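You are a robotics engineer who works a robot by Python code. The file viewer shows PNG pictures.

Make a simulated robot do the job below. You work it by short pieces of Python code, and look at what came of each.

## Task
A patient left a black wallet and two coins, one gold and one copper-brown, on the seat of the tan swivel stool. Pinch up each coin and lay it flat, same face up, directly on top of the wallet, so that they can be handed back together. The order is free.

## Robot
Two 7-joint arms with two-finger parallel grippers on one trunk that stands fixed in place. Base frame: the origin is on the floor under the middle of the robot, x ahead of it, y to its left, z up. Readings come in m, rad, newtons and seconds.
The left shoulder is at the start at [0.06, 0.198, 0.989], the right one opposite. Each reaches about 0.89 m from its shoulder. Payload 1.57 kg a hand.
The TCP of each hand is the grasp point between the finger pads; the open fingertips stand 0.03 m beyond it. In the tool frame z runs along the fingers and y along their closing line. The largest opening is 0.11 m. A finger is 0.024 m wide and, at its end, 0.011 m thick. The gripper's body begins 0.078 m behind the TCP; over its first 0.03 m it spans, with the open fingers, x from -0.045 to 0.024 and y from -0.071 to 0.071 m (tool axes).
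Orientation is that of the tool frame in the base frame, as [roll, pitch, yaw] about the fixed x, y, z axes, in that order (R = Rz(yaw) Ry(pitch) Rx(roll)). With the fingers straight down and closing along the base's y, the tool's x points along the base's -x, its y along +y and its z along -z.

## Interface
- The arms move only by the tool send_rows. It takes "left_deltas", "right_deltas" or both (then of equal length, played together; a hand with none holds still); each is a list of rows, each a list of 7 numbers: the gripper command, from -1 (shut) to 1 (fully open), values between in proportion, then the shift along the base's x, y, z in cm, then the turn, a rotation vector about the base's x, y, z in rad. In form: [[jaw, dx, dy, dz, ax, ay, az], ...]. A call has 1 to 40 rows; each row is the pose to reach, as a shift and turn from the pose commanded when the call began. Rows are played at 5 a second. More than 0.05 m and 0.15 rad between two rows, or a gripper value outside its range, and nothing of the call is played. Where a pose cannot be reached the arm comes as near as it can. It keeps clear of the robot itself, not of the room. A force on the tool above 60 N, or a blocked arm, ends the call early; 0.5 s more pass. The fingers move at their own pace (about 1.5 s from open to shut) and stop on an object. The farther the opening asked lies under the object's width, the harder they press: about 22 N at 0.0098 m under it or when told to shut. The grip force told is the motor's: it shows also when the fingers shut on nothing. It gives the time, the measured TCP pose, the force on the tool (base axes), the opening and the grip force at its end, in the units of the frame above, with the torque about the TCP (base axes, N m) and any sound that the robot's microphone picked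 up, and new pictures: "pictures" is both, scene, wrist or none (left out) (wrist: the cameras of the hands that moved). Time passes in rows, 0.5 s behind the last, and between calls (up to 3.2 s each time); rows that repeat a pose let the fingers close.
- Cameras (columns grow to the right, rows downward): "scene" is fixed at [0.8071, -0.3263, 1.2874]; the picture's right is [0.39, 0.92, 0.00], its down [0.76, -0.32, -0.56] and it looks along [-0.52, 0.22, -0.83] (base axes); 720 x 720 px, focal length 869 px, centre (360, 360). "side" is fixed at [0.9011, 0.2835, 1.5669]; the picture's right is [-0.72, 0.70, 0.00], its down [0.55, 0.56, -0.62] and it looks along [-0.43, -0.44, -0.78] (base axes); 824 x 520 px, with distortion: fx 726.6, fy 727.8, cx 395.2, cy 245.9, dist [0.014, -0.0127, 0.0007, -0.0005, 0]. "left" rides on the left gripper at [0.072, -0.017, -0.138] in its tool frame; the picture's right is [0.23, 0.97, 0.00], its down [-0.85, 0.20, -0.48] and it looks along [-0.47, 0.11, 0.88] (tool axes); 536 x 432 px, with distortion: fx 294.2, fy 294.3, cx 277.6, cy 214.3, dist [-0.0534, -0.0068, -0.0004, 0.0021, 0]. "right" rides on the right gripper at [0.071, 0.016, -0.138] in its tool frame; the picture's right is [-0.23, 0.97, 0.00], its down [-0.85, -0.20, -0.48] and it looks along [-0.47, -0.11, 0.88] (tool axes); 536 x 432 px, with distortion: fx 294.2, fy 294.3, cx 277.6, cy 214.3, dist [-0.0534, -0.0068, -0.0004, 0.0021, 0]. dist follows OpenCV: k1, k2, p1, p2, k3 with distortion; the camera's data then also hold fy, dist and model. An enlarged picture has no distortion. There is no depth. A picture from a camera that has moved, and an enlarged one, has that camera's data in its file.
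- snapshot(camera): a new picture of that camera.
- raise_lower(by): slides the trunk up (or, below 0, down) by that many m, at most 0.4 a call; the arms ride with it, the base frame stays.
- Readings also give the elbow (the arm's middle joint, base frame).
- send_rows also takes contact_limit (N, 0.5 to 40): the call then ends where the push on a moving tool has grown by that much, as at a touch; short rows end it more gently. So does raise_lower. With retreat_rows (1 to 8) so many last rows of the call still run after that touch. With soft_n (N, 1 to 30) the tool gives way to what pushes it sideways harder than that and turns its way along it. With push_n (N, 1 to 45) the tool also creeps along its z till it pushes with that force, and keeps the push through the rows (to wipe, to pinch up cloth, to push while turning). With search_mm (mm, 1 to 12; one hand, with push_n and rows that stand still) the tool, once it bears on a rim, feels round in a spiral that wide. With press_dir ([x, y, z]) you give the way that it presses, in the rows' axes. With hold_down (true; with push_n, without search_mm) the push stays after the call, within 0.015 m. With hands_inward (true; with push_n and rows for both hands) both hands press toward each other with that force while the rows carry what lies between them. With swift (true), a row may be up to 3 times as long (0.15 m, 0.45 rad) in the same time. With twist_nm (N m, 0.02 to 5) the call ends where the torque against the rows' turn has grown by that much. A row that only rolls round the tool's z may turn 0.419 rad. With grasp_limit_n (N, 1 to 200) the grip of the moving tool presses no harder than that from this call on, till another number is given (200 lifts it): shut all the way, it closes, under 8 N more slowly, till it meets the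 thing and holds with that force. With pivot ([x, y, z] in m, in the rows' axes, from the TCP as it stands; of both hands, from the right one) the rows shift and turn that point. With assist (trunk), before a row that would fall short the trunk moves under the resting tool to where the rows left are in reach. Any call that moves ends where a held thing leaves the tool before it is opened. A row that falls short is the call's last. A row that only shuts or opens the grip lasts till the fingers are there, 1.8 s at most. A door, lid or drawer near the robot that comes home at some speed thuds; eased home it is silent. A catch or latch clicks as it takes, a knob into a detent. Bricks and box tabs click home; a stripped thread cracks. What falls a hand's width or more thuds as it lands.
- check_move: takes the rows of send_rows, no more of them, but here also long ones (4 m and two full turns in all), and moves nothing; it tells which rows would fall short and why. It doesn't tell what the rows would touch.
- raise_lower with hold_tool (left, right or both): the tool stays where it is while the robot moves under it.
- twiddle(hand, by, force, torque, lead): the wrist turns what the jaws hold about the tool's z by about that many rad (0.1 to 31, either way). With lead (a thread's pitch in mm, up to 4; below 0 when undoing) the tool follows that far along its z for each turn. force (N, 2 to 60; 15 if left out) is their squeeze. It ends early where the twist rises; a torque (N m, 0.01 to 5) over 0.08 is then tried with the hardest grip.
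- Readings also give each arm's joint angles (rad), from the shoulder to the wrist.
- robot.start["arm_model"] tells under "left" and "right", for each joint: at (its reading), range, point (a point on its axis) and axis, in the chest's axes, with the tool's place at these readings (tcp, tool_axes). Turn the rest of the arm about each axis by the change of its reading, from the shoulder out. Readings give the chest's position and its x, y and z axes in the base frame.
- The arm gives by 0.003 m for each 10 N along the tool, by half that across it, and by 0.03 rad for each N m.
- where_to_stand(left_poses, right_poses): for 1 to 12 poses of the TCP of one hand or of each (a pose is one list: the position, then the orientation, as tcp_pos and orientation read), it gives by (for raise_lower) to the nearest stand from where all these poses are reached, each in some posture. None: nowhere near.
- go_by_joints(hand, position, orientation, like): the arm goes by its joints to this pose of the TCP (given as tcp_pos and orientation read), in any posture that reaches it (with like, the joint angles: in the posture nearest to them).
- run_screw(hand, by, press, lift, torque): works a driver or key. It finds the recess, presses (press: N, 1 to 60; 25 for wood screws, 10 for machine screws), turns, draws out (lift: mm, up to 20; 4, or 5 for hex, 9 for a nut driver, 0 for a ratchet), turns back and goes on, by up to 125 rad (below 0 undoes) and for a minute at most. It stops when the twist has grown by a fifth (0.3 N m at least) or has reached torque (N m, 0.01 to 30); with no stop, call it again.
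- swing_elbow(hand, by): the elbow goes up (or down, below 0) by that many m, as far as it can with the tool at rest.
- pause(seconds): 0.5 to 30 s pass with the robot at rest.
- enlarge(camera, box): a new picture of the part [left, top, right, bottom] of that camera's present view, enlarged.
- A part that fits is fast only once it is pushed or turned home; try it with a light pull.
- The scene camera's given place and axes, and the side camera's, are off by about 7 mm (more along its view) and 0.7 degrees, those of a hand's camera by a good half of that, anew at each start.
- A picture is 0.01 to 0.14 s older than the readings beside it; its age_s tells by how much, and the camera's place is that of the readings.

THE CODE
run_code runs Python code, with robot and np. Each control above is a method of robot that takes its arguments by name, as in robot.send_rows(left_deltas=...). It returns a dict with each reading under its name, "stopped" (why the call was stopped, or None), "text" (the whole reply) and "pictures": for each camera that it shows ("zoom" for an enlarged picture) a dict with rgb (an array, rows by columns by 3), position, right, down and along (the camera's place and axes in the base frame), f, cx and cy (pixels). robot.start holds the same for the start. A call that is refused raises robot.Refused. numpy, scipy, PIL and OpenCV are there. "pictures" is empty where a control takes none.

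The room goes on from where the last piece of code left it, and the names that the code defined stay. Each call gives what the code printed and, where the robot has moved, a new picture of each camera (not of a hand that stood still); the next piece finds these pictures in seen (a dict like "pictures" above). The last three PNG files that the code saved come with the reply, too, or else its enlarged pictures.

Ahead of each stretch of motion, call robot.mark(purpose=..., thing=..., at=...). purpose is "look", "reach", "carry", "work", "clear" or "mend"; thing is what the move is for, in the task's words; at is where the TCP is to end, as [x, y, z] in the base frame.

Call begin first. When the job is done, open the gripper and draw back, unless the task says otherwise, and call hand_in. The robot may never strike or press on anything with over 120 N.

Request:
begin()

```text
The code runs in /workdir/runs/start0.
t: 0.0
left_tcp_pos: [0.5035, 0.0482, 0.7665]
left_orientation: [3.141, -0.001, -3.141]
left_ft_force: [0.9, -0.2, 0.4]
left_moment: [-0.01, -0.01, -0.03]
left_grip_width: 0.1097
left_gripper_force: 0.1
left_joint angles: [-0.452, 0.724, -0.162, 1.754, -0.312, 0.808, 0.557]
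left_elbow: [0.2704, 0.1805, 1.2157]
right_tcp_pos: [0.3651, -0.348, 0.8594]
right_orientation: [3.141, -0.001, 3.141]
right_ft_force: [0.3, -0.2, 0.6]
right_moment: [-0.03, -0.02, 0.03]
right_grip_width: 0.11
right_gripper_force: 0.1
right_joint angles: [0.288, -0.058, -0.031, 2.199, -0.421, 0.93, -0.077]
right_elbow: [0.0782, -0.3079, 1.2762]
trunk travel left (down, up): [-0.437, 0.153]
chest position: [0.0021, -0.0001, 0.9899]
chest axes: [[1.0, 0.0004, -0.0015], [-0.0004, 1.0, 0.0008], [0.0015, -0.0008, 1.0]]
at 0 s; pictures: scene, right, left, side
```

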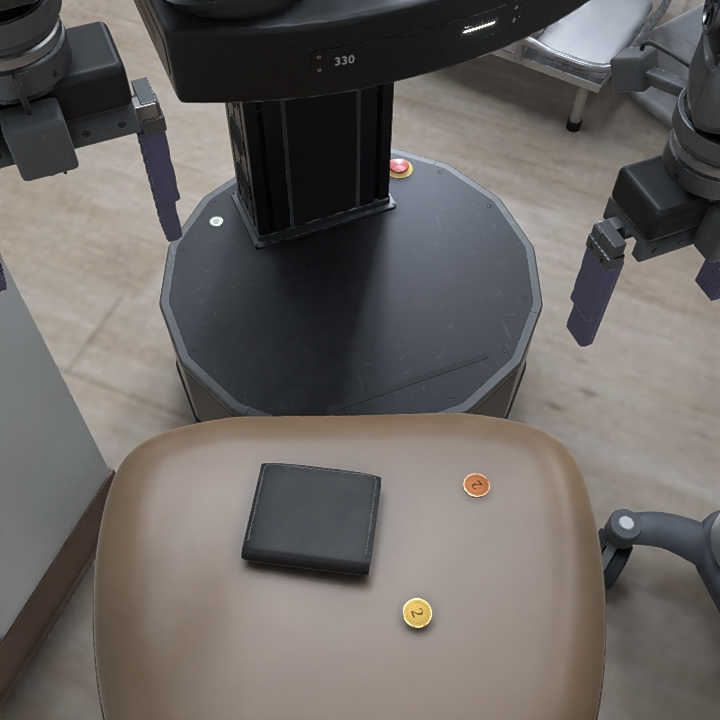

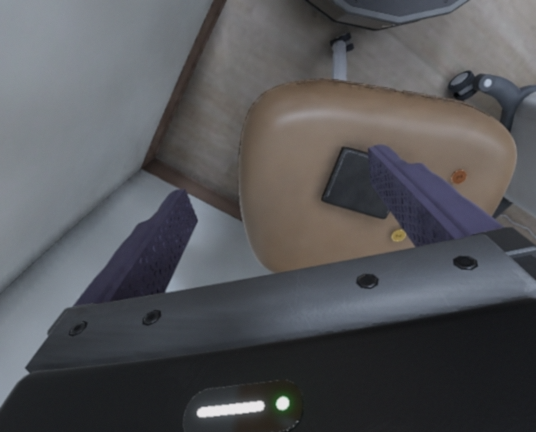

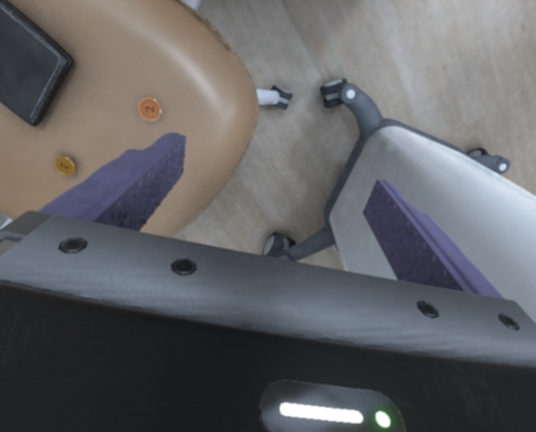

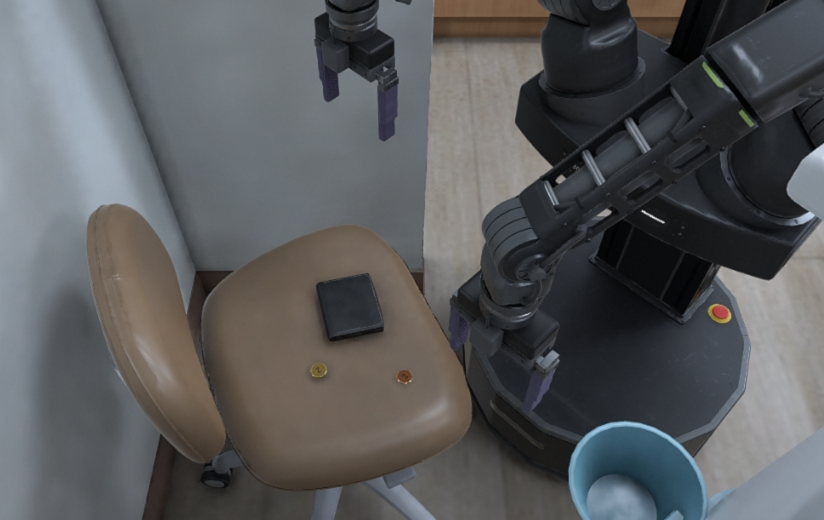

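```python
import numpy as np, cv2
from PIL import Image
S=robot.start
print(S.keys())
for k,p in S['pictures'].items():
    print(k,{a:(b if a!='rgb' else b.shape) for a,b in p.items()})
print(S['arm_model'])
z1=robot.enlarge(camera='scene',box=[380,440,540,660])
z2=robot.enlarge(camera='side',box=[290,260,440,410])
z3=robot.enlarge(camera='left',box=[30,70,190,200])
for z in (z1,z2,z3):
    print(z['text']); p=z['pictures']['zoom']; print({a:(b if a!='rgb' else b.shape) for a,b in p.items()})
```

```text
dict_keys(['stopped', 'text', 't', 'left_tcp_pos', 'left_orientation', 'left_ft_force', 'left_moment', 'left_grip_width', 'left_gripper_force', 'left_joint angles', 'left_elbow', 'right_tcp_pos', 'right_orientation', 'right_ft_force', 'right_moment', 'right_grip_width', 'right_gripper_force', 'right_joint angles', 'right_elbow', 'trunk travel left (down, up)', 'chest position', 'chest axes', 'pictures', 'arm_model'])
scene {'position': array([ 0.8071, -0.3263,  1.2874]), 'right': array([0.3925, 0.9198, 0.    ]), 'down': array([ 0.7602, -0.3244, -0.563 ]), 'along': array([-0.5178,  0.221 , -0.8265]), 'f': 868.9, 'cx': 360.0, 'cy': 360.0, 'age_s': 0.045, 'rgb': (720, 720, 3)}
right {'position': array([ 0.2929, -0.3316,  0.9975]), 'right': array([0.2256, 0.9742, 0.0014]), 'down': array([ 0.8559, -0.1988,  0.4775]), 'along': array([ 0.4654, -0.1067, -0.8786]), 'f': 294.2, 'cx': 277.6, 'cy': 214.3, 'fy': 294.3, 'dist': array([-0.0534, -0.0068, -0.0004,  0.0021,  0.    ]), 'model': 'radial', 'age_s': 0.017, 'rgb': (432, 536, 3)}
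left {'position': array([0.4321, 0.0324, 0.9026]), 'right': array([-2.304e-01,  9.731e-01,  9.000e-04]), 'down': array([0.8549, 0.202 , 0.4778]), 'along': array([ 0.4648,  0.1108, -0.8784]), 'f': 294.2, 'cx': 277.6, 'cy': 214.3, 'fy': 294.3, 'dist': array([-0.0534, -0.0068, -0.0004,  0.0021,  0.    ]), 'model': 'radial', 'age_s': 0.037, 'rgb': (432, 536, 3)}
side {'position': array([0.9011, 0.2835, 1.5669]), 'right': array([-0.7155,  0.6986,  0.    ]), 'down': array([ 0.5477,  0.561 , -0.6207]), 'along': array([-0.4336, -0.4441, -0.7841]), 'f': 726.6, 'cx': 395.2, 'cy': 245.9, 'fy': 727.8, 'dist': array([ 0.014 , -0.0127,  0.0007, -0.0005,  0.    ]), 'model': 'radial', 'age_s': 0.032, 'rgb': (520, 824, 3)}
{'left': {'at': [-0.45134, 0.72449, -0.16162, 1.75353, -0.31276, 0.80861, 0.55659], 'range': [[-2.25147, 2.25147], [-1.46608, 2.05949], [-2.56563, 2.56563], [0.03491, 2.56563], [-2.86234, 2.86234], [-1.41372, 1.41372], [-3.00197, 3.00197]], 'point': [[0.0588, 0.1441, -0.1503], [0.0586, 0.1992, 0.0002], [0.1136, 0.1978, 0.0744], [0.2684, 0.1807, 0.2277], [0.3604, 0.1366, 0.1787], [0.5006, 0.0494, 0.0218], [0.5008, 0.0494, -0.0482]], 'axis': [[-0.0014, 0.3436, 0.9391], [0.4367, 0.845, -0.3086], [-0.5952, 0.0142, -0.8035], [0.3225, 0.92, -0.2226], [-0.6156, 0.3825, 0.689], [0.5281, 0.8492, 0.0004], [-0.002, 0.0007, 1.0]], 'slides': [False, False, False, False, False, False, False], 'tcp': [0.5011, 0.0493, -0.2212], 'tool_axes': [[-1.0, -0.0003, -0.002], [-0.0003, 1.0, -0.0007], [0.002, -0.0007, -1.0]]}, 'right': {'at': [0.2878, -0.05777, -0.03072, 2.19877, -0.42028, 0.93044, -0.07749], 'range': [[-2.25147, 2.25147], [-1.46608, 2.05949], [-2.56563, 2.56563], [0.03491, 2.56563], [-2.86234, 2.86234], [-1.41372, 1.41372], [-3.00197, 3.00197]], 'point': [[0.0588, -0.1428, -0.1501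], [0.0586, -0.1977, 0.0005], [0.0533, -0.2278, 0.0877], [0.0753, -0.3095, 0.2893], [0.1795, -0.3323, 0.2518], [0.3619, -0.3464, 0.1161], [0.3621, -0.3465, 0.0461]], 'axis': [[0.0014, 0.3422, -0.9396], [0.2834, 0.901, 0.3285], [-0.0568, -0.3262, 0.9436], [0.3127, 0.8918, 0.3271], [0.8006, -0.0621, -0.596], [0.077, 0.997, -0.0006], [0.0019, -0.0007, -1.0]], 'slides': [False, False, False, False, False, False, False], 'tcp': [0.3624, -0.3466, -0.1269], 'tool_axes': [[-1.0, -0.0004, -0.0019], [-0.0004, 1.0, -0.0007], [0.0019, -0.0007, -1.0]]}}
3.27 times; it has an f, cx and cy of its own
{'position': array([ 0.8071, -0.3263,  1.2874]), 'right': array([0.3925, 0.9198, 0.    ]), 'down': array([ 0.7602, -0.3244, -0.563 ]), 'along': array([-0.5178,  0.221 , -0.8265]), 'f': 2843.5, 'cx': 32.7, 'cy': -261.8, 'age_s': 0.045, 'rgb': (720, 720, 3)}
3.46 times; it has an f, cx and cy of its own
{'position': array([0.9011, 0.2835, 1.5669]), 'right': array([-0.7155,  0.6986,  0.    ]), 'down': array([ 0.5477,  0.561 , -0.6207]), 'along': array([-0.4336, -0.4441, -0.7841]), 'f': 2513.4, 'cx': 516.3, 'cy': -48.8, 'age_s': 0.032, 'rgb': (517, 824, 3)}
3.00 times; it has an f, cx and cy of its own
{'position': array([0.4321, 0.0324, 0.9026]), 'right': array([-2.304e-01,  9.731e-01,  9.000e-04]), 'down': array([0.8549, 0.202 , 0.4778]), 'along': array([ 0.4648,  0.1108, -0.8784]), 'f': 881.6, 'cx': 800.3, 'cy': 470.7, 'age_s': 0.037, 'rgb': (434, 536, 3)}
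at 0 s; pictures: 002_zoom.png, 003_zoom.png, 004_zoom.png
```

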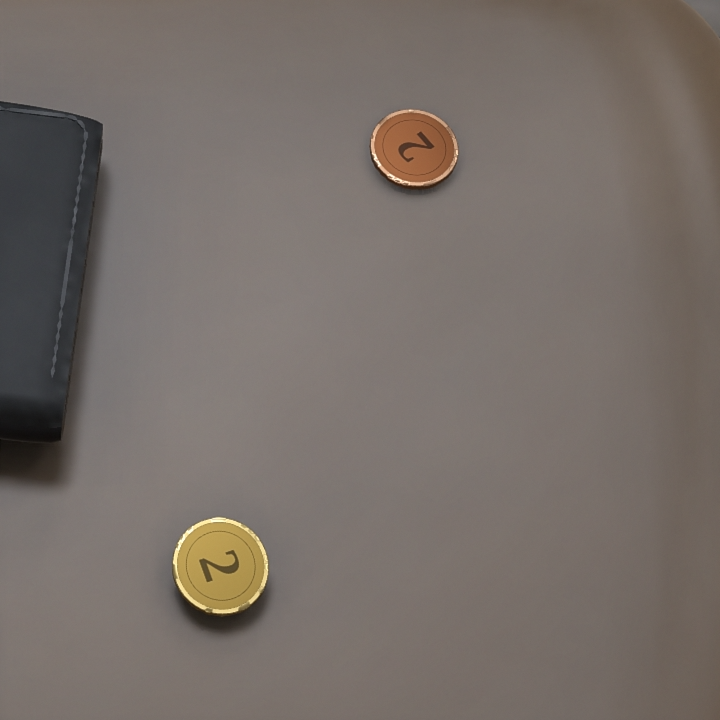

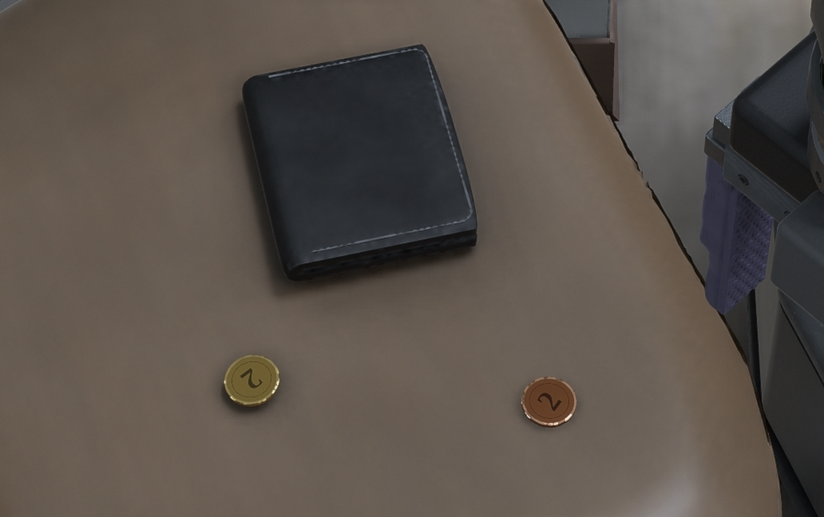

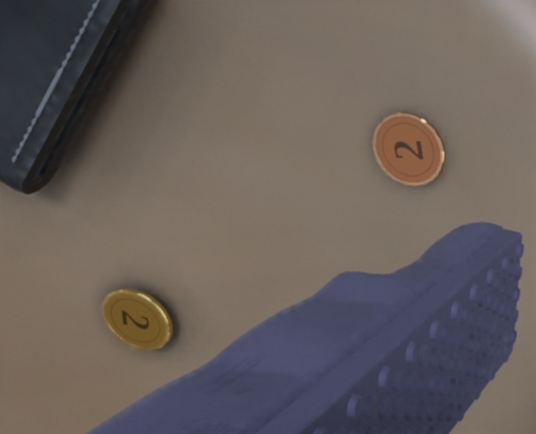

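```python
def ray(p,u,v):
    fx=p['f']; fy=p.get('fy',fx)
    if 'dist' in p:
        K=np.array([[fx,0,p['cx']],[0,fy,p['cy']],[0,0,1.]])
        x,y=cv2.undistortPoints(np.array([[[u,v]]],float),K,np.array(p['dist'],float))[0,0]
    else:
        x,y=(u-p['cx'])/fx,(v-p['cy'])/fy
    d=x*np.array(p['right'])+y*np.array(p['down'])+np.array(p['along'])
    return np.array(p['position'],float),d/np.linalg.norm(d)
def proj(p,X):
    X=np.atleast_2d(X).astype(float)
    R=np.array([p['right'],p['down'],p['along']])
    c=(X-p['position'])@R.T
    fx=p['f']; fy=p.get('fy',fx)
    K=np.array([[fx,0,p['cx']],[0,fy,p['cy']],[0,0,1.]])
    o,_=cv2.projectPoints(c,np.zeros(3),np.zeros(3),K,np.array(p.get('dist',np.zeros(5)),float))
    return o[:,0]
def tri(rs):
    A=np.zeros((3,3));b=np.zeros(3)
    for o,d in rs:
        M=np.eye(3)-np.outer(d,d);A+=M;b+=M@o
    X=np.linalg.solve(A,b)
    return X,[np.round((np.eye(3)-np.outer(d,d))@(o-X)*1000,1) for o,d in rs]
def onz(r,z):
    o,d=r; return o+d*(z-o[2])/d[2]
Z1,Z2,Z3=[z['pictures']['zoom'] for z in (z1,z2,z3)]
P=S['pictures']
cop=[ray(Z1,414.5,147.5),ray(Z2,549,401),ray(Z3,409,149),ray(P['right'],459,176)]
gold=[ray(Z1,220.5,565.5),ray(Z2,251.5,379),ray(Z3,136.5,320),ray(P['right'],398.5,236)]
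for n,c in (('cop',cop),('gold',gold)):
    print(n,tri(c)); print(tri(c[:2])[0],tri(c[2:])[0])
zs=[robot.enlarge(camera='scene',box=[230,440,400,610]),robot.enlarge(camera='right',box=[310,130,480,260])]
```

```text
cop (array([ 0.51789811, -0.09037   ,  0.56662658]), [array([ 6. ,  1.2, -1.9]), array([-1.9,  0.2,  0.7]), array([-4.4, -3.1,  0.1]), array([0.4, 1.7, 1.2])])
[ 0.52042858 -0.08954469  0.56730463] [ 0.51352186 -0.09168464  0.5734052 ]
gold (array([ 0.60610106, -0.19082415,  0.57081694]), [array([ 4.8,  0.3, -1.2]), array([-1.7,  1.5, -0.2]), array([-4.1, -3.3,  0.2]), array([1.1, 1.5, 1.3])])
[ 0.60716391 -0.18999005  0.56845584] [ 0.60099757 -0.19105406  0.5771738 ]
at 0 s; pictures: 005_zoom.png, 006_zoom.png
```

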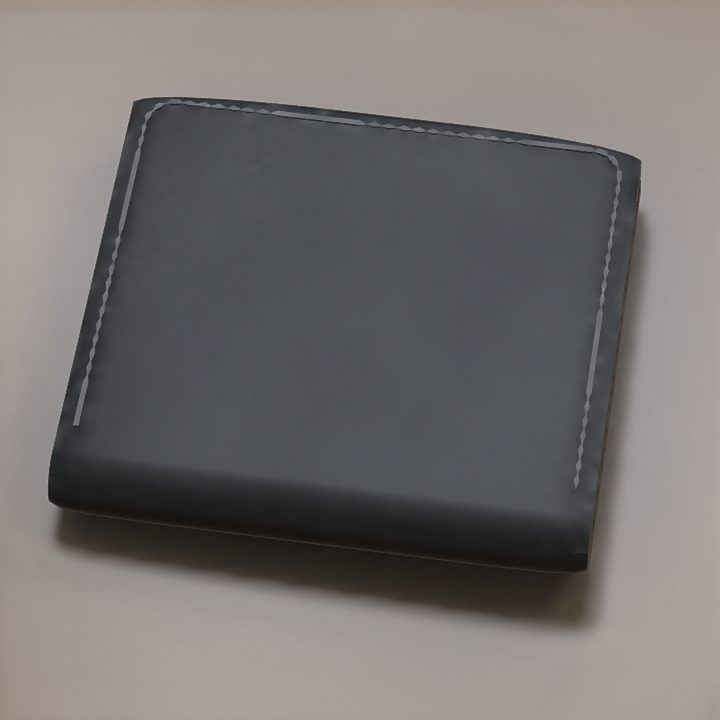

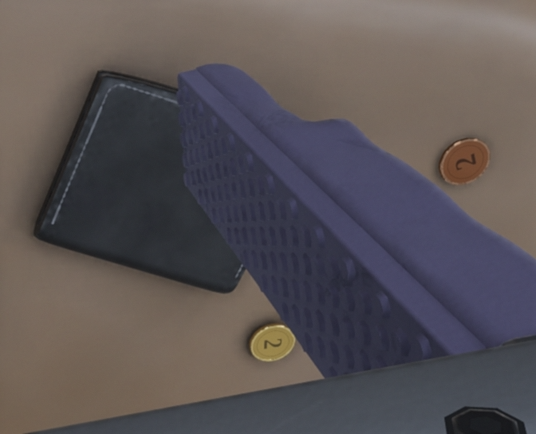

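```python
Z4,Z5=[z['pictures']['zoom'] for z in zs]
W={'endR':[ray(Z4,77,425),ray(Z2,270,77),ray(Z5,54,222)],
'endL':[ray(Z4,577,488),ray(Z2,312,251),ray(Z3,14,162)],
'corR':[ray(Z4,157,106),ray(Z2,425,52),ray(Z5,111,86)],
'corL':[ray(Z4,613,157),ray(Z2,470,217)]}
Wp={}
for k,v in W.items():
    Wp[k]=tri(v)[0]; print(k,tri(v))
print(np.mean(list(Wp.values()),0))
# coin sizes
for n,(a,b) in {'cop':((370.5,147.5),(459,147.5)),'gold':((172.5,565.5),(269,565.5))}.items():
    print(n,np.linalg.norm(onz(ray(Z1,*a),.569)-onz(ray(Z1,*b),.569)))
for uv in [(135,98),(641,158),(590,545),(50,480)]:
    print(onz(ray(Z4,*uv),0.585))
# backrest for heights
for uv in [(110,205),(100,280),(130,370),(200,460),(150,240),(185,320),(225,440)]:
    print(uv,[np.round(onz(ray(P['side'],*uv),z),3) for z in (0.65,0.75,0.85,0.95)])
for uv in [(205,300),(215,400),(260,480),(400,475),(470,420),(420,290),(350,227)]:
    print(uv,np.round(onz(ray(P['side'],*uv),0.55),3))
zz=[robot.enlarge(camera='side',box=[60,180,500,520]),robot.enlarge(camera='side',box=[300,0,440,150]),robot.enlarge(camera='scene',box=[540,200,700,360])]
```

```text
endR (array([ 0.49838019, -0.29960007,  0.58413746]), [array([ 2.2, -0.4, -1. ]), array([-2. , -0.4,  1. ]), array([-0.2,  0.7, -0.1])])
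endL (array([ 0.54774505, -0.21431508,  0.5848377 ]), [array([ 5.1,  2.3, -1.5]), array([-1.5,  1.2, -0. ]), array([-3.5, -3.5,  1.5])])
corR (array([ 0.43469632, -0.2609298 ,  0.58114598]), [array([ 2.4,  0.6, -1.2]), array([-2.9,  0.4,  1.2]), array([ 0.6, -1. ,  0. ])])
corL (array([ 0.48511739, -0.17577535,  0.58397344]), [array([ 2.8,  0.1, -1.2]), array([-2.8, -0.1,  1.2])])
[ 0.49148474 -0.23765507  0.58352365]
cop 0.024638257091660242
gold 0.024620228936709173
[ 0.43606272 -0.26448799  0.585     ]
[ 0.49148703 -0.17079997  0.585     ]
[ 0.56533523 -0.21460061  0.585     ]
[ 0.5103936  -0.30881485  0.585     ]
(110, 205) [array([ 0.676, -0.633,  0.65 ]), array([ 0.7  , -0.533,  0.75 ]), array([ 0.725, -0.433,  0.85 ]), array([ 0.749, -0.333,  0.95 ])]
(100, 280) [array([ 0.768, -0.507,  0.65 ]), array([ 0.782, -0.421,  0.75 ]), array([ 0.797, -0.335,  0.85 ]), array([ 0.811, -0.248,  0.95 ])]
(130, 370) [array([ 0.819, -0.338,  0.65 ]), array([ 0.828, -0.27 ,  0.75 ]), array([ 0.837, -0.202,  0.85 ]), array([ 0.846, -0.135,  0.95 ])]
(200, 460) [array([ 0.824, -0.159,  0.65 ]), array([ 0.832, -0.111,  0.75 ]), array([ 0.841, -0.063,  0.85 ]), array([ 0.849, -0.014,  0.95 ])]
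(150, 240) [array([ 0.669, -0.522,  0.65 ]), array([ 0.694, -0.434,  0.75 ]), array([ 0.72 , -0.346,  0.85 ]), array([ 0.745, -0.258,  0.95 ])]
(185, 320) [array([ 0.716, -0.354,  0.65 ]), array([ 0.736, -0.284,  0.75 ]), array([ 0.756, -0.215,  0.85 ]), array([ 0.776, -0.145,  0.95 ])]
(225, 440) [array([ 0.785, -0.159,  0.65 ]), array([ 0.797, -0.111,  0.75 ]), array([ 0.81 , -0.062,  0.85 ]), array([ 0.823, -0.014,  0.95 ])]
(205, 300) [ 0.649 -0.433  0.55 ]
(215, 400) [ 0.745 -0.27   0.55 ]
(260, 480) [ 0.772 -0.124  0.55 ]
(400, 475) [0.625 0.01  0.55 ]
(470, 420) [0.491 0.024 0.55 ]
(420, 290) [ 0.375 -0.195  0.55 ]
(350, 227) [ 0.367 -0.381  0.55 ]
at 0 s; pictures: 007_zoom.png, 008_zoom.png, 009_zoom.png
```

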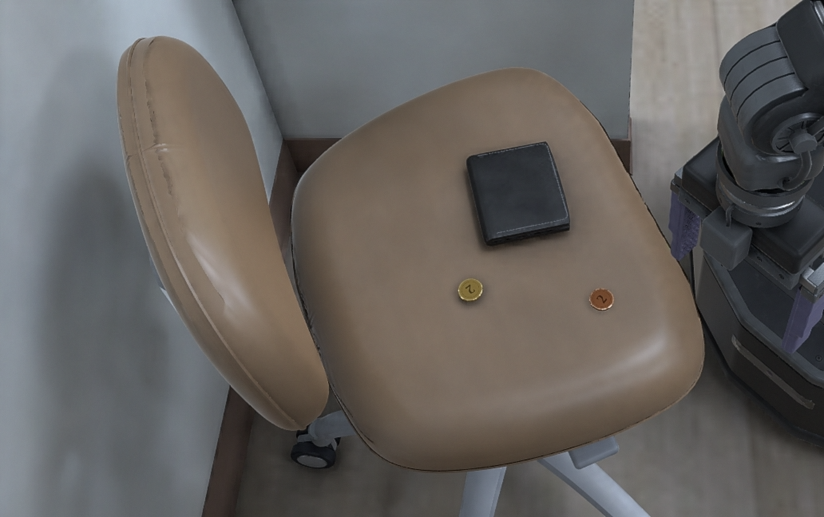

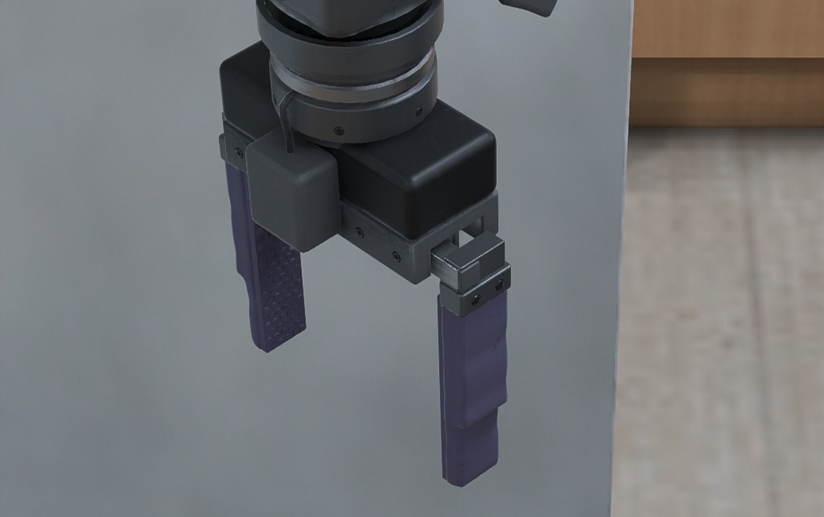

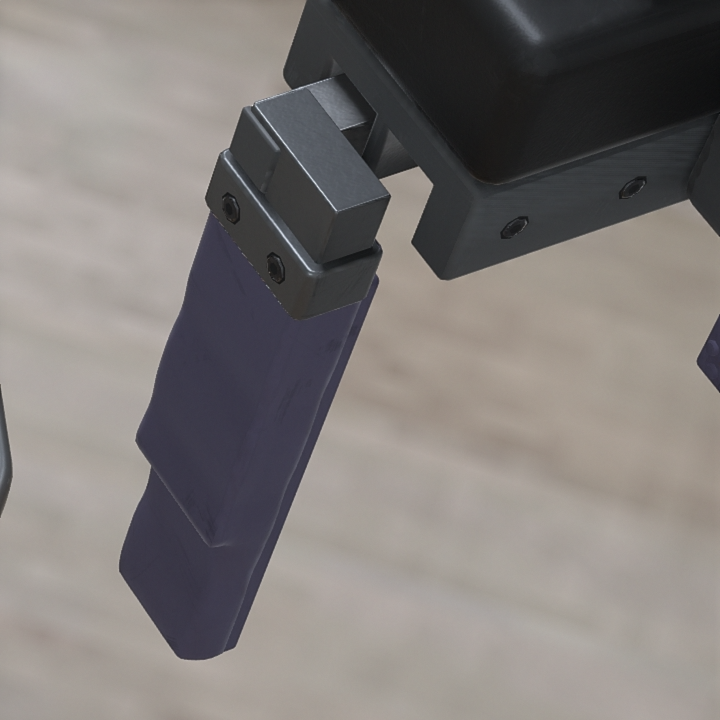

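```python
C0=np.array([0.5179,-0.0904,0.568]); G0=np.array([0.6061,-0.1908,0.570])
ZZ={}
ims=[]
for n,uvs in (('cop',{'scene':(476.5,485),'side':(404.5,376),'left':(149.5,108.5),'right':(459,176)}),('gold',{'scene':(417.5,613),'side':(318.5,370),'left':(65.5,164.5),'right':(398.5,236)})):
    row=[]
    for cam,(u,v) in uvs.items():
        h={'scene':30,'side':20,'left':24,'right':20}[cam]
        z=robot.enlarge(camera=cam,box=[int(u-h),int(v-h),int(u+h),int(v+h)])
        p=z['pictures']['zoom']; ZZ[n,cam]=p
        print(n,cam,z['text'],p['rgb'].shape,p['f'],p['cx'],p['cy'])
        im=p['rgb']; H,Wd=im.shape[:2]; c=im[:,(Wd-H)//2:(Wd+H)//2]
        row.append(cv2.resize(c,(400,400),interpolation=cv2.INTER_AREA))
    ims.append(np.hstack(row))
Image.fromarray(np.vstack(ims)).save('coins.png')
```

```text
cop scene 12.00 times; it has an f, cx and cy of its own (720, 720, 3) 10426.3 -1032.0 -1140.0
cop side 13.00 times; it has an f, cx and cy of its own (517, 824, 3) 9442.7 297.7 -1427.6
cop left 8.51 times; it has an f, cx and cy of its own (434, 536, 3) 2504.8 1390.5 1143.0
cop right 10.50 times; it has an f, cx and cy of its own (434, 536, 3) 3090.0 -1677.6 628.4
gold scene 12.00 times; it has an f, cx and cy of its own (720, 720, 3) 10426.3 -324.0 -2676.0
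gold side 12.97 times; it has an f, cx and cy of its own (517, 824, 3) 9422.6 1412.0 -1346.4
gold left 8.50 times; it has an f, cx and cy of its own (434, 536, 3) 2500.1 2153.6 663.4
gold right 10.73 times; it has an f, cx and cy of its own (434, 536, 3) 3156.3 -1034.9 -18.8
at 0 s; pictures: coins.png
```

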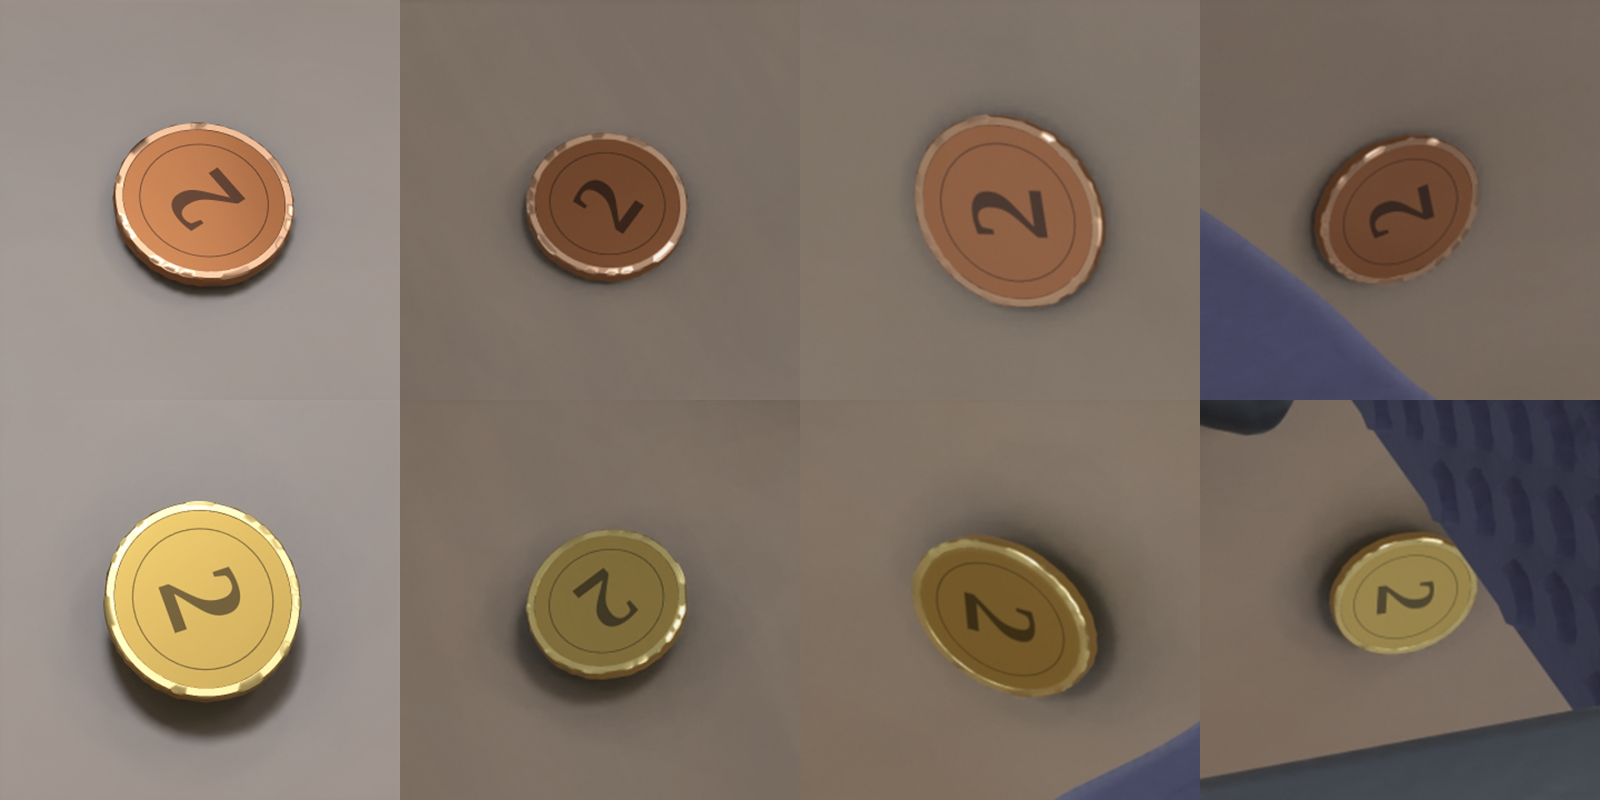

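```python
from scipy.ndimage import map_coordinates, gaussian_filter
from scipy.optimize import least_squares, minimize
def circ(C,r,a,b,n=180):
    nn=np.array([a,b,1.]);nn/=np.linalg.norm(nn)
    e1=np.cross([0,1,0],nn);e1/=np.linalg.norm(e1);e2=np.cross(nn,e1)
    t=np.linspace(0,2*np.pi,n,endpoint=False)
    return C+r*(np.outer(np.cos(t),e1)+np.outer(np.sin(t),e2))
def ringpts(p,z,uv=None,r0=0.0089):
    g=p['rgb'].astype(float).mean(2)
    H,Wd=g.shape
    dog=gaussian_filter(g,1.2)-gaussian_filter(g,4)
    if uv is None:
        hsv=cv2.cvtColor(p['rgb'],cv2.COLOR_RGB2HSV)
        m=((hsv[...,1]>105)&(hsv[...,0]<35)).astype(np.uint8)
        m=cv2.morphologyEx(m,cv2.MORPH_CLOSE,np.ones((15,15)))
        cs,_=cv2.findContours(m,cv2.RETR_EXTERNAL,cv2.CHAIN_APPROX_NONE)
        c=max(cs,key=cv2.contourArea); uv=cv2.fitEllipse(cv2.convexHull(c))[0]
    C=onz(ray(p,*uv),z)
    best=None
    dg=np.clip(dog,-4,4)
    for dx in np.arange(-.0012,.00121,.00015):
      for dy in np.arange(-.0012,.00121,.00015):
        for r in r0*np.arange(.95,1.051,.0125):
            q=proj(p,circ(C+[dx,dy,0],r,0,0,60))
            s=map_coordinates(dg,[q[:,1],q[:,0]],order=1).mean()
            if best is None or s<best[0]: best=(s,C+[dx,dy,0],r)
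    _,C,r=best
    rs=r+np.linspace(-.0005,.0005,51)
    Q=np.array([proj(p,circ(C,rr,0,0)) for rr in rs])
    V=map_coordinates(dog,[Q[...,1],Q[...,0]],order=3)
    i=V.argmin(0)
    return Q[i,np.arange(180)],C,r
def fitring(ps,pts,z):
    rays=[[ray(p,*q) for q in pt] for p,pt in zip(ps,pts)]
    Ds=[np.array([d for o,d in r]) for r in rays]
    x0=[0,0]
    for p,D in zip(ps,Ds):
        X=p['position']+D*((z-p['position'][2])/D[:,2])[:,None]
        x0+=[*X.mean(0)[:2],0.0089]
    def f(x):
        n=np.array([x[0],x[1],1.]);o=[]
        for i,(p,D) in enumerate(zip(ps,Ds)):
            C=np.array([x[2+3*i],x[3+3*i],z])
            X=p['position']+D*(((C-p['position'])@n)/(D@n))[:,None]
            o.append((np.linalg.norm(X-C,axis=1)-x[4+3*i])*1000)
        return np.concatenate(o)
    s=least_squares(f,x0,loss='soft_l1',f_scale=.03,x_scale='jac')
    return s.x,np.median(abs(s.fun))
RC={}
for n in ('cop','gold'):
    cams=['scene','side','left','right']
    ps=[ZZ[n,c] for c in cams]
    pts=[ringpts(p,.569)[0] for p in ps]
    x,e=fitring(ps,pts,.569)
    print(n,'tilt deg',np.degrees(x[:2]),e); print(x[2:].reshape(-1,3))
    RC[n]=x[2:].reshape(-1,3)
    for p,pt,c in zip(ps,pts,cams):
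        x,e=fitring([p],[pt],.569); print('  ',c,np.degrees(x[:2]).round(2),x[2:],round(e,4))
```

```text
cop tilt deg [-3.38465618  1.0237259 ] 0.010039658897388788
[[ 0.52544096 -0.09060745  0.00873574]
 [ 0.5166362  -0.08949336  0.00878619]
 [ 0.51322015 -0.09296755  0.00891722]
 [ 0.5196328  -0.08877317  0.0087977 ]]
   scene [-3.48  1.41] [ 0.52544079 -0.09060696  0.00874999] 0.0081
   side [-3.37  0.93] [ 0.51663611 -0.0894935   0.00878822] 0.0101
   left [-3.24  1.29] [ 0.51322057 -0.09296642  0.00891208] 0.0063
   right [-3.37  0.72] [ 0.51963299 -0.08877339  0.0087839 ] 0.0087
gold tilt deg [ 2.58893282 -0.37022829] 0.009485844545758897
[[ 0.61070605 -0.1903656   0.00878169]
 [ 0.6040347  -0.18988184  0.00879788]
 [ 0.60341608 -0.19596795  0.00898331]
 [ 0.60908723 -0.18797403  0.00884709]]
   scene [ 2.54 -0.05] [ 0.61070597 -0.19036494  0.00878712] 0.0064
   side [ 2.66 -0.44] [ 0.60403478 -0.18988188  0.00879933] 0.0109
   left [ 2.7  -0.35] [ 0.60341666 -0.19596789  0.00898724] 0.006
   right [ 2.4  -0.38] [ 0.60908622 -0.18797372  0.00883552] 0.0116
at 0 s; pictures: none, as the robot has not moved
```

```python
from scipy.spatial.transform import Rotation as Rot
Rdown=np.array([[-1,0,0],[0,1,0],[0,0,-1.]])
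def Rtool(yaw_deg,nx_deg=0,ny_deg=0):
    n=np.array([np.tan(np.radians(nx_deg)),np.tan(np.radians(ny_deg)),1]);n/=np.linalg.norm(n)
    ax=np.cross([0,0,1],n); s=np.linalg.norm(ax)
    T=Rot.from_rotvec(ax/s*np.arcsin(s)).as_matrix() if s>1e-9 else np.eye(3)
    return T@Rot.from_euler('z',yaw_deg,degrees=True).as_matrix()@Rdown
def pose(r,h): return np.array(r[h+'_tcp_pos'],float),Rot.from_euler('xyz',r[h+'_orientation']).as_matrix()
def jaw(w): return float(np.clip(w/0.055-1,-1,1))
def ss(t): return t*t*(3-2*t)
def bez(pts,t):
    pts=[np.array(p,float) for p in pts]
    while len(pts)>1: pts=[a*(1-t)+b*t for a,b in zip(pts[:-1],pts[1:])]
    return pts[0]
def mkrows(p0,R0,ctrl,R1,w0,w1,n,rot_win=(0,1),jaw_win=(0,1)):
    rv=Rot.from_matrix(R1@R0.T).as_rotvec(); rows=[]
    for i in range(1,n+1):
        t=i/n; s=ss(t)
        p=bez([p0]+list(ctrl),s)
        sr=ss(np.clip((t-rot_win[0])/(rot_win[1]-rot_win[0]),0,1))
        sj=np.clip((t-jaw_win[0])/(jaw_win[1]-jaw_win[0]),0,1)
        rows.append([jaw(w0+(w1-w0)*sj),*((p-p0)*100),*(rv*sr)])
    return [[float(x) for x in r] for r in rows]
RcL=Rtool(-30,-3.35,1.05); nC=-RcL[:,2]
RgR=Rtool(55,2.55,-0.35); nG=-RgR[:,2]
pL,RL=pose(S,'left'); pR,RR=pose(S,'right')
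Cc=np.array([0.517,-0.091,0.568])
hovC=Cc+nC*(0.03+0.03)
rowsL=mkrows(pL,RL,[hovC+[0,0.02,0.10],hovC],RcL,0.11,0.036,12,jaw_win=(0,.8))
print(robot.check_move(left_deltas=rowsL)['text'])
def one(p0,R0,p,R,w): return [jaw(w),*((np.array(p)-p0)*100),*Rot.from_matrix(R@R0.T).as_rotvec()]
print(robot.check_move(left_deltas=[one(pL,RL,hovC,RcL,.036),one(pL,RL,Cc+nC*.025,RcL,.036),one(pL,RL,Cc+nC*.08,RcL,.036),one(pL,RL,[.509,-.222,.65],Rtool(-30),.036),one(pL,RL,[.509,-.222,.61],Rtool(-30),.036)])['text'])
Gc=np.array([0.606,-0.191,0.571])
print(robot.check_move(right_deltas=[one(pR,RR,Gc+nG*.06,RgR,.036),one(pR,RR,Gc+nG*.025,RgR,.036),one(pR,RR,[.487,-.26,.65],Rtool(55),.036),one(pR,RR,[.487,-.26,.61],Rtool(55),.036)])['text'])
```

```text
every row is in reach
every row is in reach
every row is in reach
at 0 s; pictures: scene, side
```

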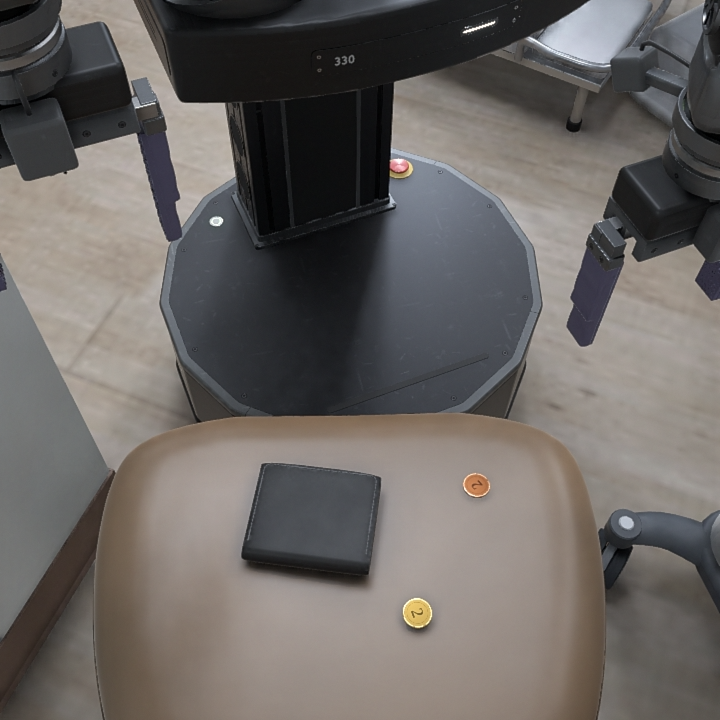

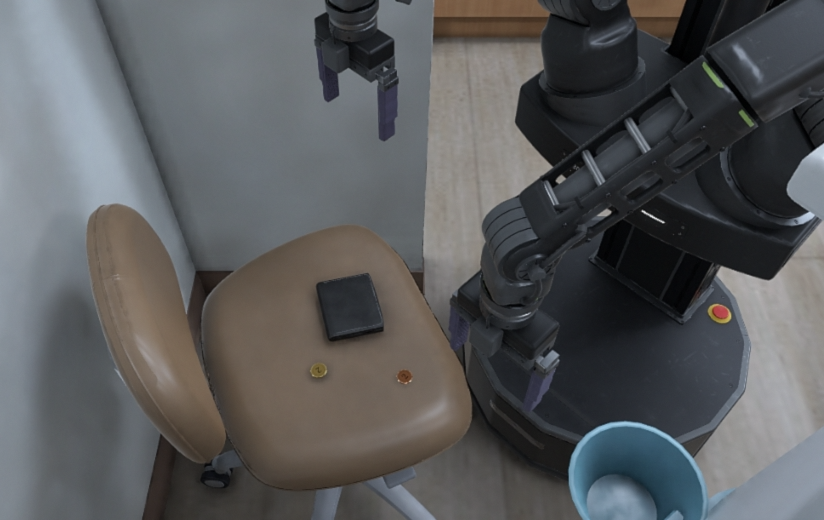

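```python
hovC=Cc+nC*(0.03+0.022)
rowsL=mkrows(pL,RL,[hovC+[0,0.02,0.10],hovC],RcL,0.11,0.035,13,jaw_win=(0,.75))
robot.mark(purpose='reach',thing='copper-brown coin',at=[float(x) for x in Cc+nC*0.028])
r1=robot.send_rows(left_deltas=rowsL,pictures='both')
print(r1['text'])
def zoomat(cam,X,h,pics=None):
    p=(pics or P)[cam]
    u,v=proj(p,X)[0]
    H,Wd=p['rgb'].shape[:2]
    return robot.enlarge(camera=cam,box=[max(0,int(u-h)),max(0,int(v-h)),min(Wd,int(u+h)),min(H,int(v+h))])['pictures']['zoom']
A={'scene':zoomat('scene',Cc+[0,0,.015],60),'side':zoomat('side',Cc+[0,0,.015],40),'left':zoomat('left',Cc+[0,0,.012],55,r1['pictures'])}
for k,p in A.items(): Image.fromarray(p['rgb']).save(f'a_{k}.png')
```

```text
t: 3.6
left_tcp_pos: [0.5149, -0.0901, 0.6188]
left_orientation: [3.129, 0.057, 2.617]
left_ft_force: [0.0, 1.1, 0.3]
left_moment: [0.02, 0.02, 0.0]
left_grip_width: 0.0345
left_gripper_force: 0.0
left_joint angles: [-0.511, 1.25, -0.058, 1.405, -0.45, 0.646, 0.339]
left_elbow: [0.326, 0.0814, 1.0986]
right_tcp_pos: [0.3651, -0.3484, 0.8595]
right_orientation: [3.139, -0.001, 3.141]
right_ft_force: [-0.6, -0.4, 0.3]
right_moment: [0.01, 0.02, 0.02]
right_grip_width: 0.11
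right_gripper_force: 0.1
right_joint angles: [0.288, -0.058, -0.031, 2.197, -0.419, 0.932, -0.079]
right_elbow: [0.0782, -0.3079, 1.2762]
left joints allow a turn about the tool's z of: [3.665, -3.491]
trunk travel left (down, up): [-0.437, 0.153]
chest position: [0.0022, -0.0005, 0.9899]
chest axes: [[1.0, 0.0, -0.0015], [0.0, 1.0, 0.0011], [0.0015, -0.0011, 1.0]]
at 4 s; pictures: scene, left, side, a_scene.png, a_side.png, a_left.png
```

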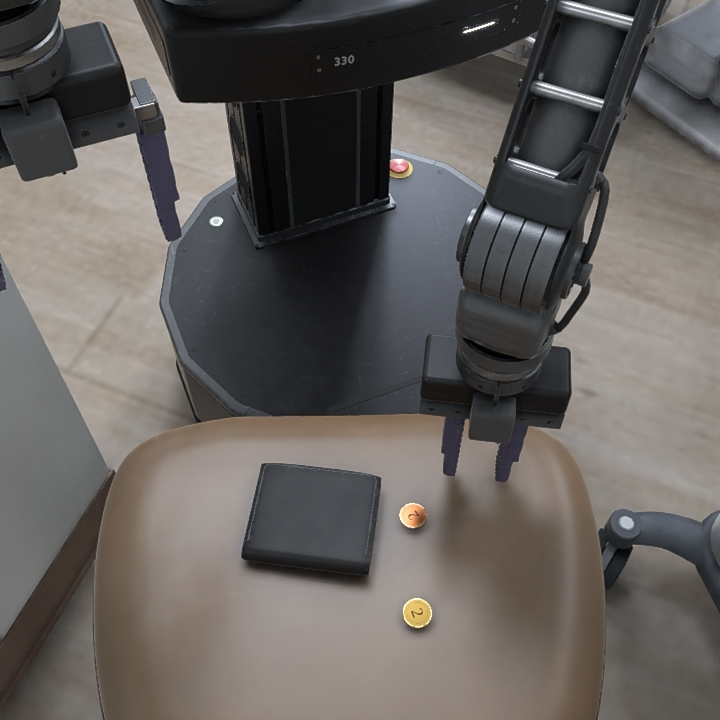

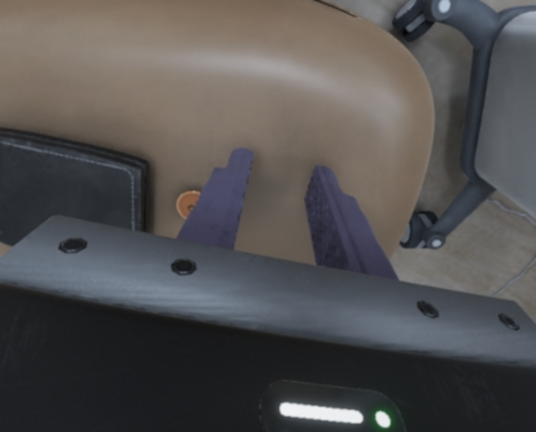

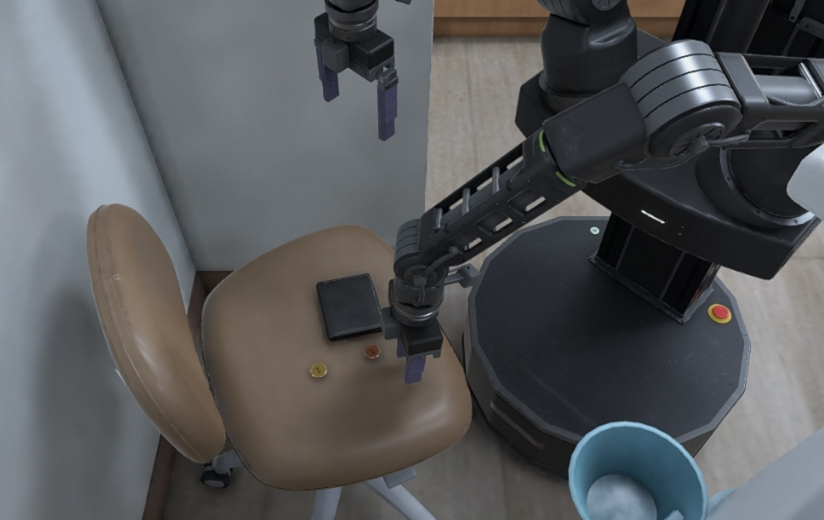

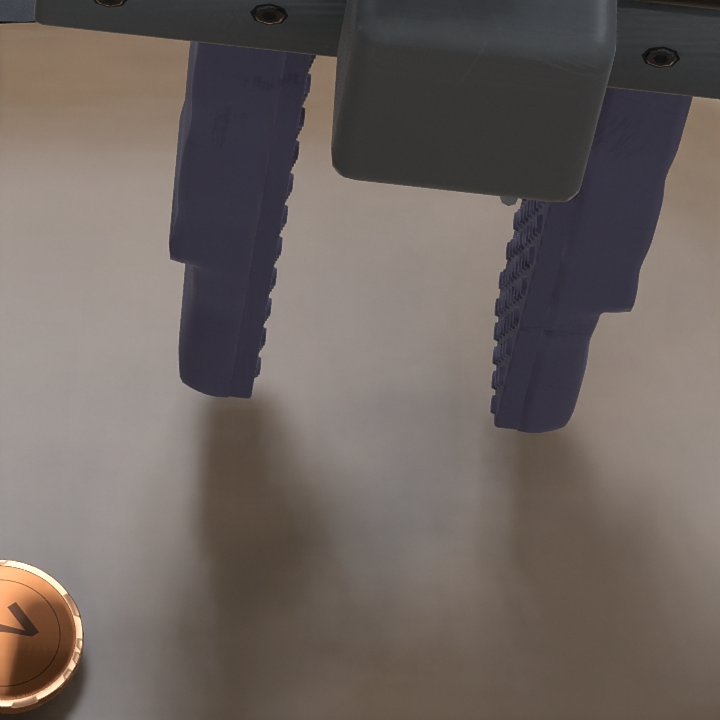

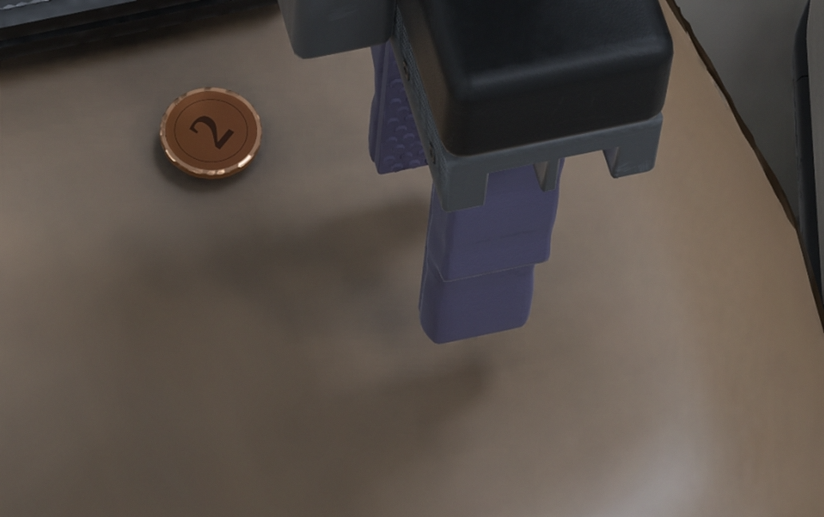

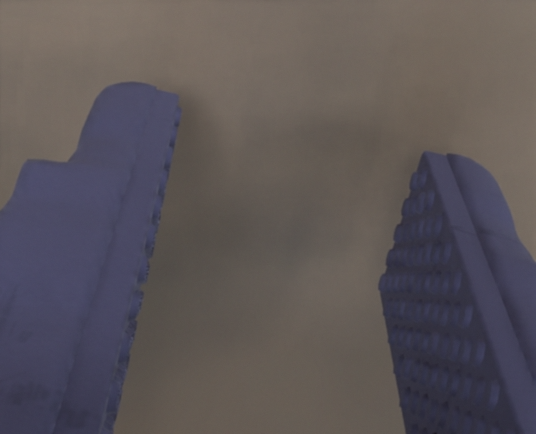

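```python
X,res=tri([ray(seen['scene'],412.5,515.5),ray(seen['side'],372,352),ray(seen['left'],190,205)])
print(X,res)
B={'scene':zoomat('scene',X,30),'side':zoomat('side',X,20),'left':zoomat('left',X,30,seen)}
ps=[B['scene'],B['side']]
pts=[ringpts(p,.569)[0] for p in ps]
x,e=fitring(ps,pts,.569); print(np.degrees(x[:2]),x[2:].reshape(-1,3),e)
RC['cop2']=x[2:].reshape(-1,3)
for p,pt in zip(ps,pts):
    x,e=fitring([p],[pt],.569); print(np.degrees(x[:2]).round(2),x[2:],round(e,4))
def sq(im,s=500):
    H,Wd=im.shape[:2]; return cv2.resize(im[:,(Wd-H)//2:(Wd+H)//2],(s,s),interpolation=cv2.INTER_AREA)
Image.fromarray(np.hstack([sq(B[k]['rgb']) for k in B])).save('b.png')
B2=robot.enlarge(camera='scene',box=[340,420,540,640])['pictures']['zoom']
Image.fromarray(B2['rgb']).save('b2.png')
B3=robot.enlarge(camera='left',box=[110,120,360,260])['pictures']['zoom']
Image.fromarray(B3['rgb']).save('b3.png')
```

```text
[ 0.52394343 -0.15763154  0.56456792] [array([ 3.7,  1.9, -1. ]), array([-2. ,  0.5,  0.5]), array([-1.7, -2.4,  0.4])]
[-3.029022    0.86186691] [[ 0.52984245 -0.15645298  0.00876271]
 [ 0.52231631 -0.15658851  0.00878738]] 0.010365399086793153
[-3.06  1.14] [ 0.52984224 -0.15645263  0.00876932] 0.0081
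[-3.05  0.62] [ 0.52231616 -0.15658866  0.00879562] 0.0094
at 4 s; pictures: b.png, b2.png, b3.png
```

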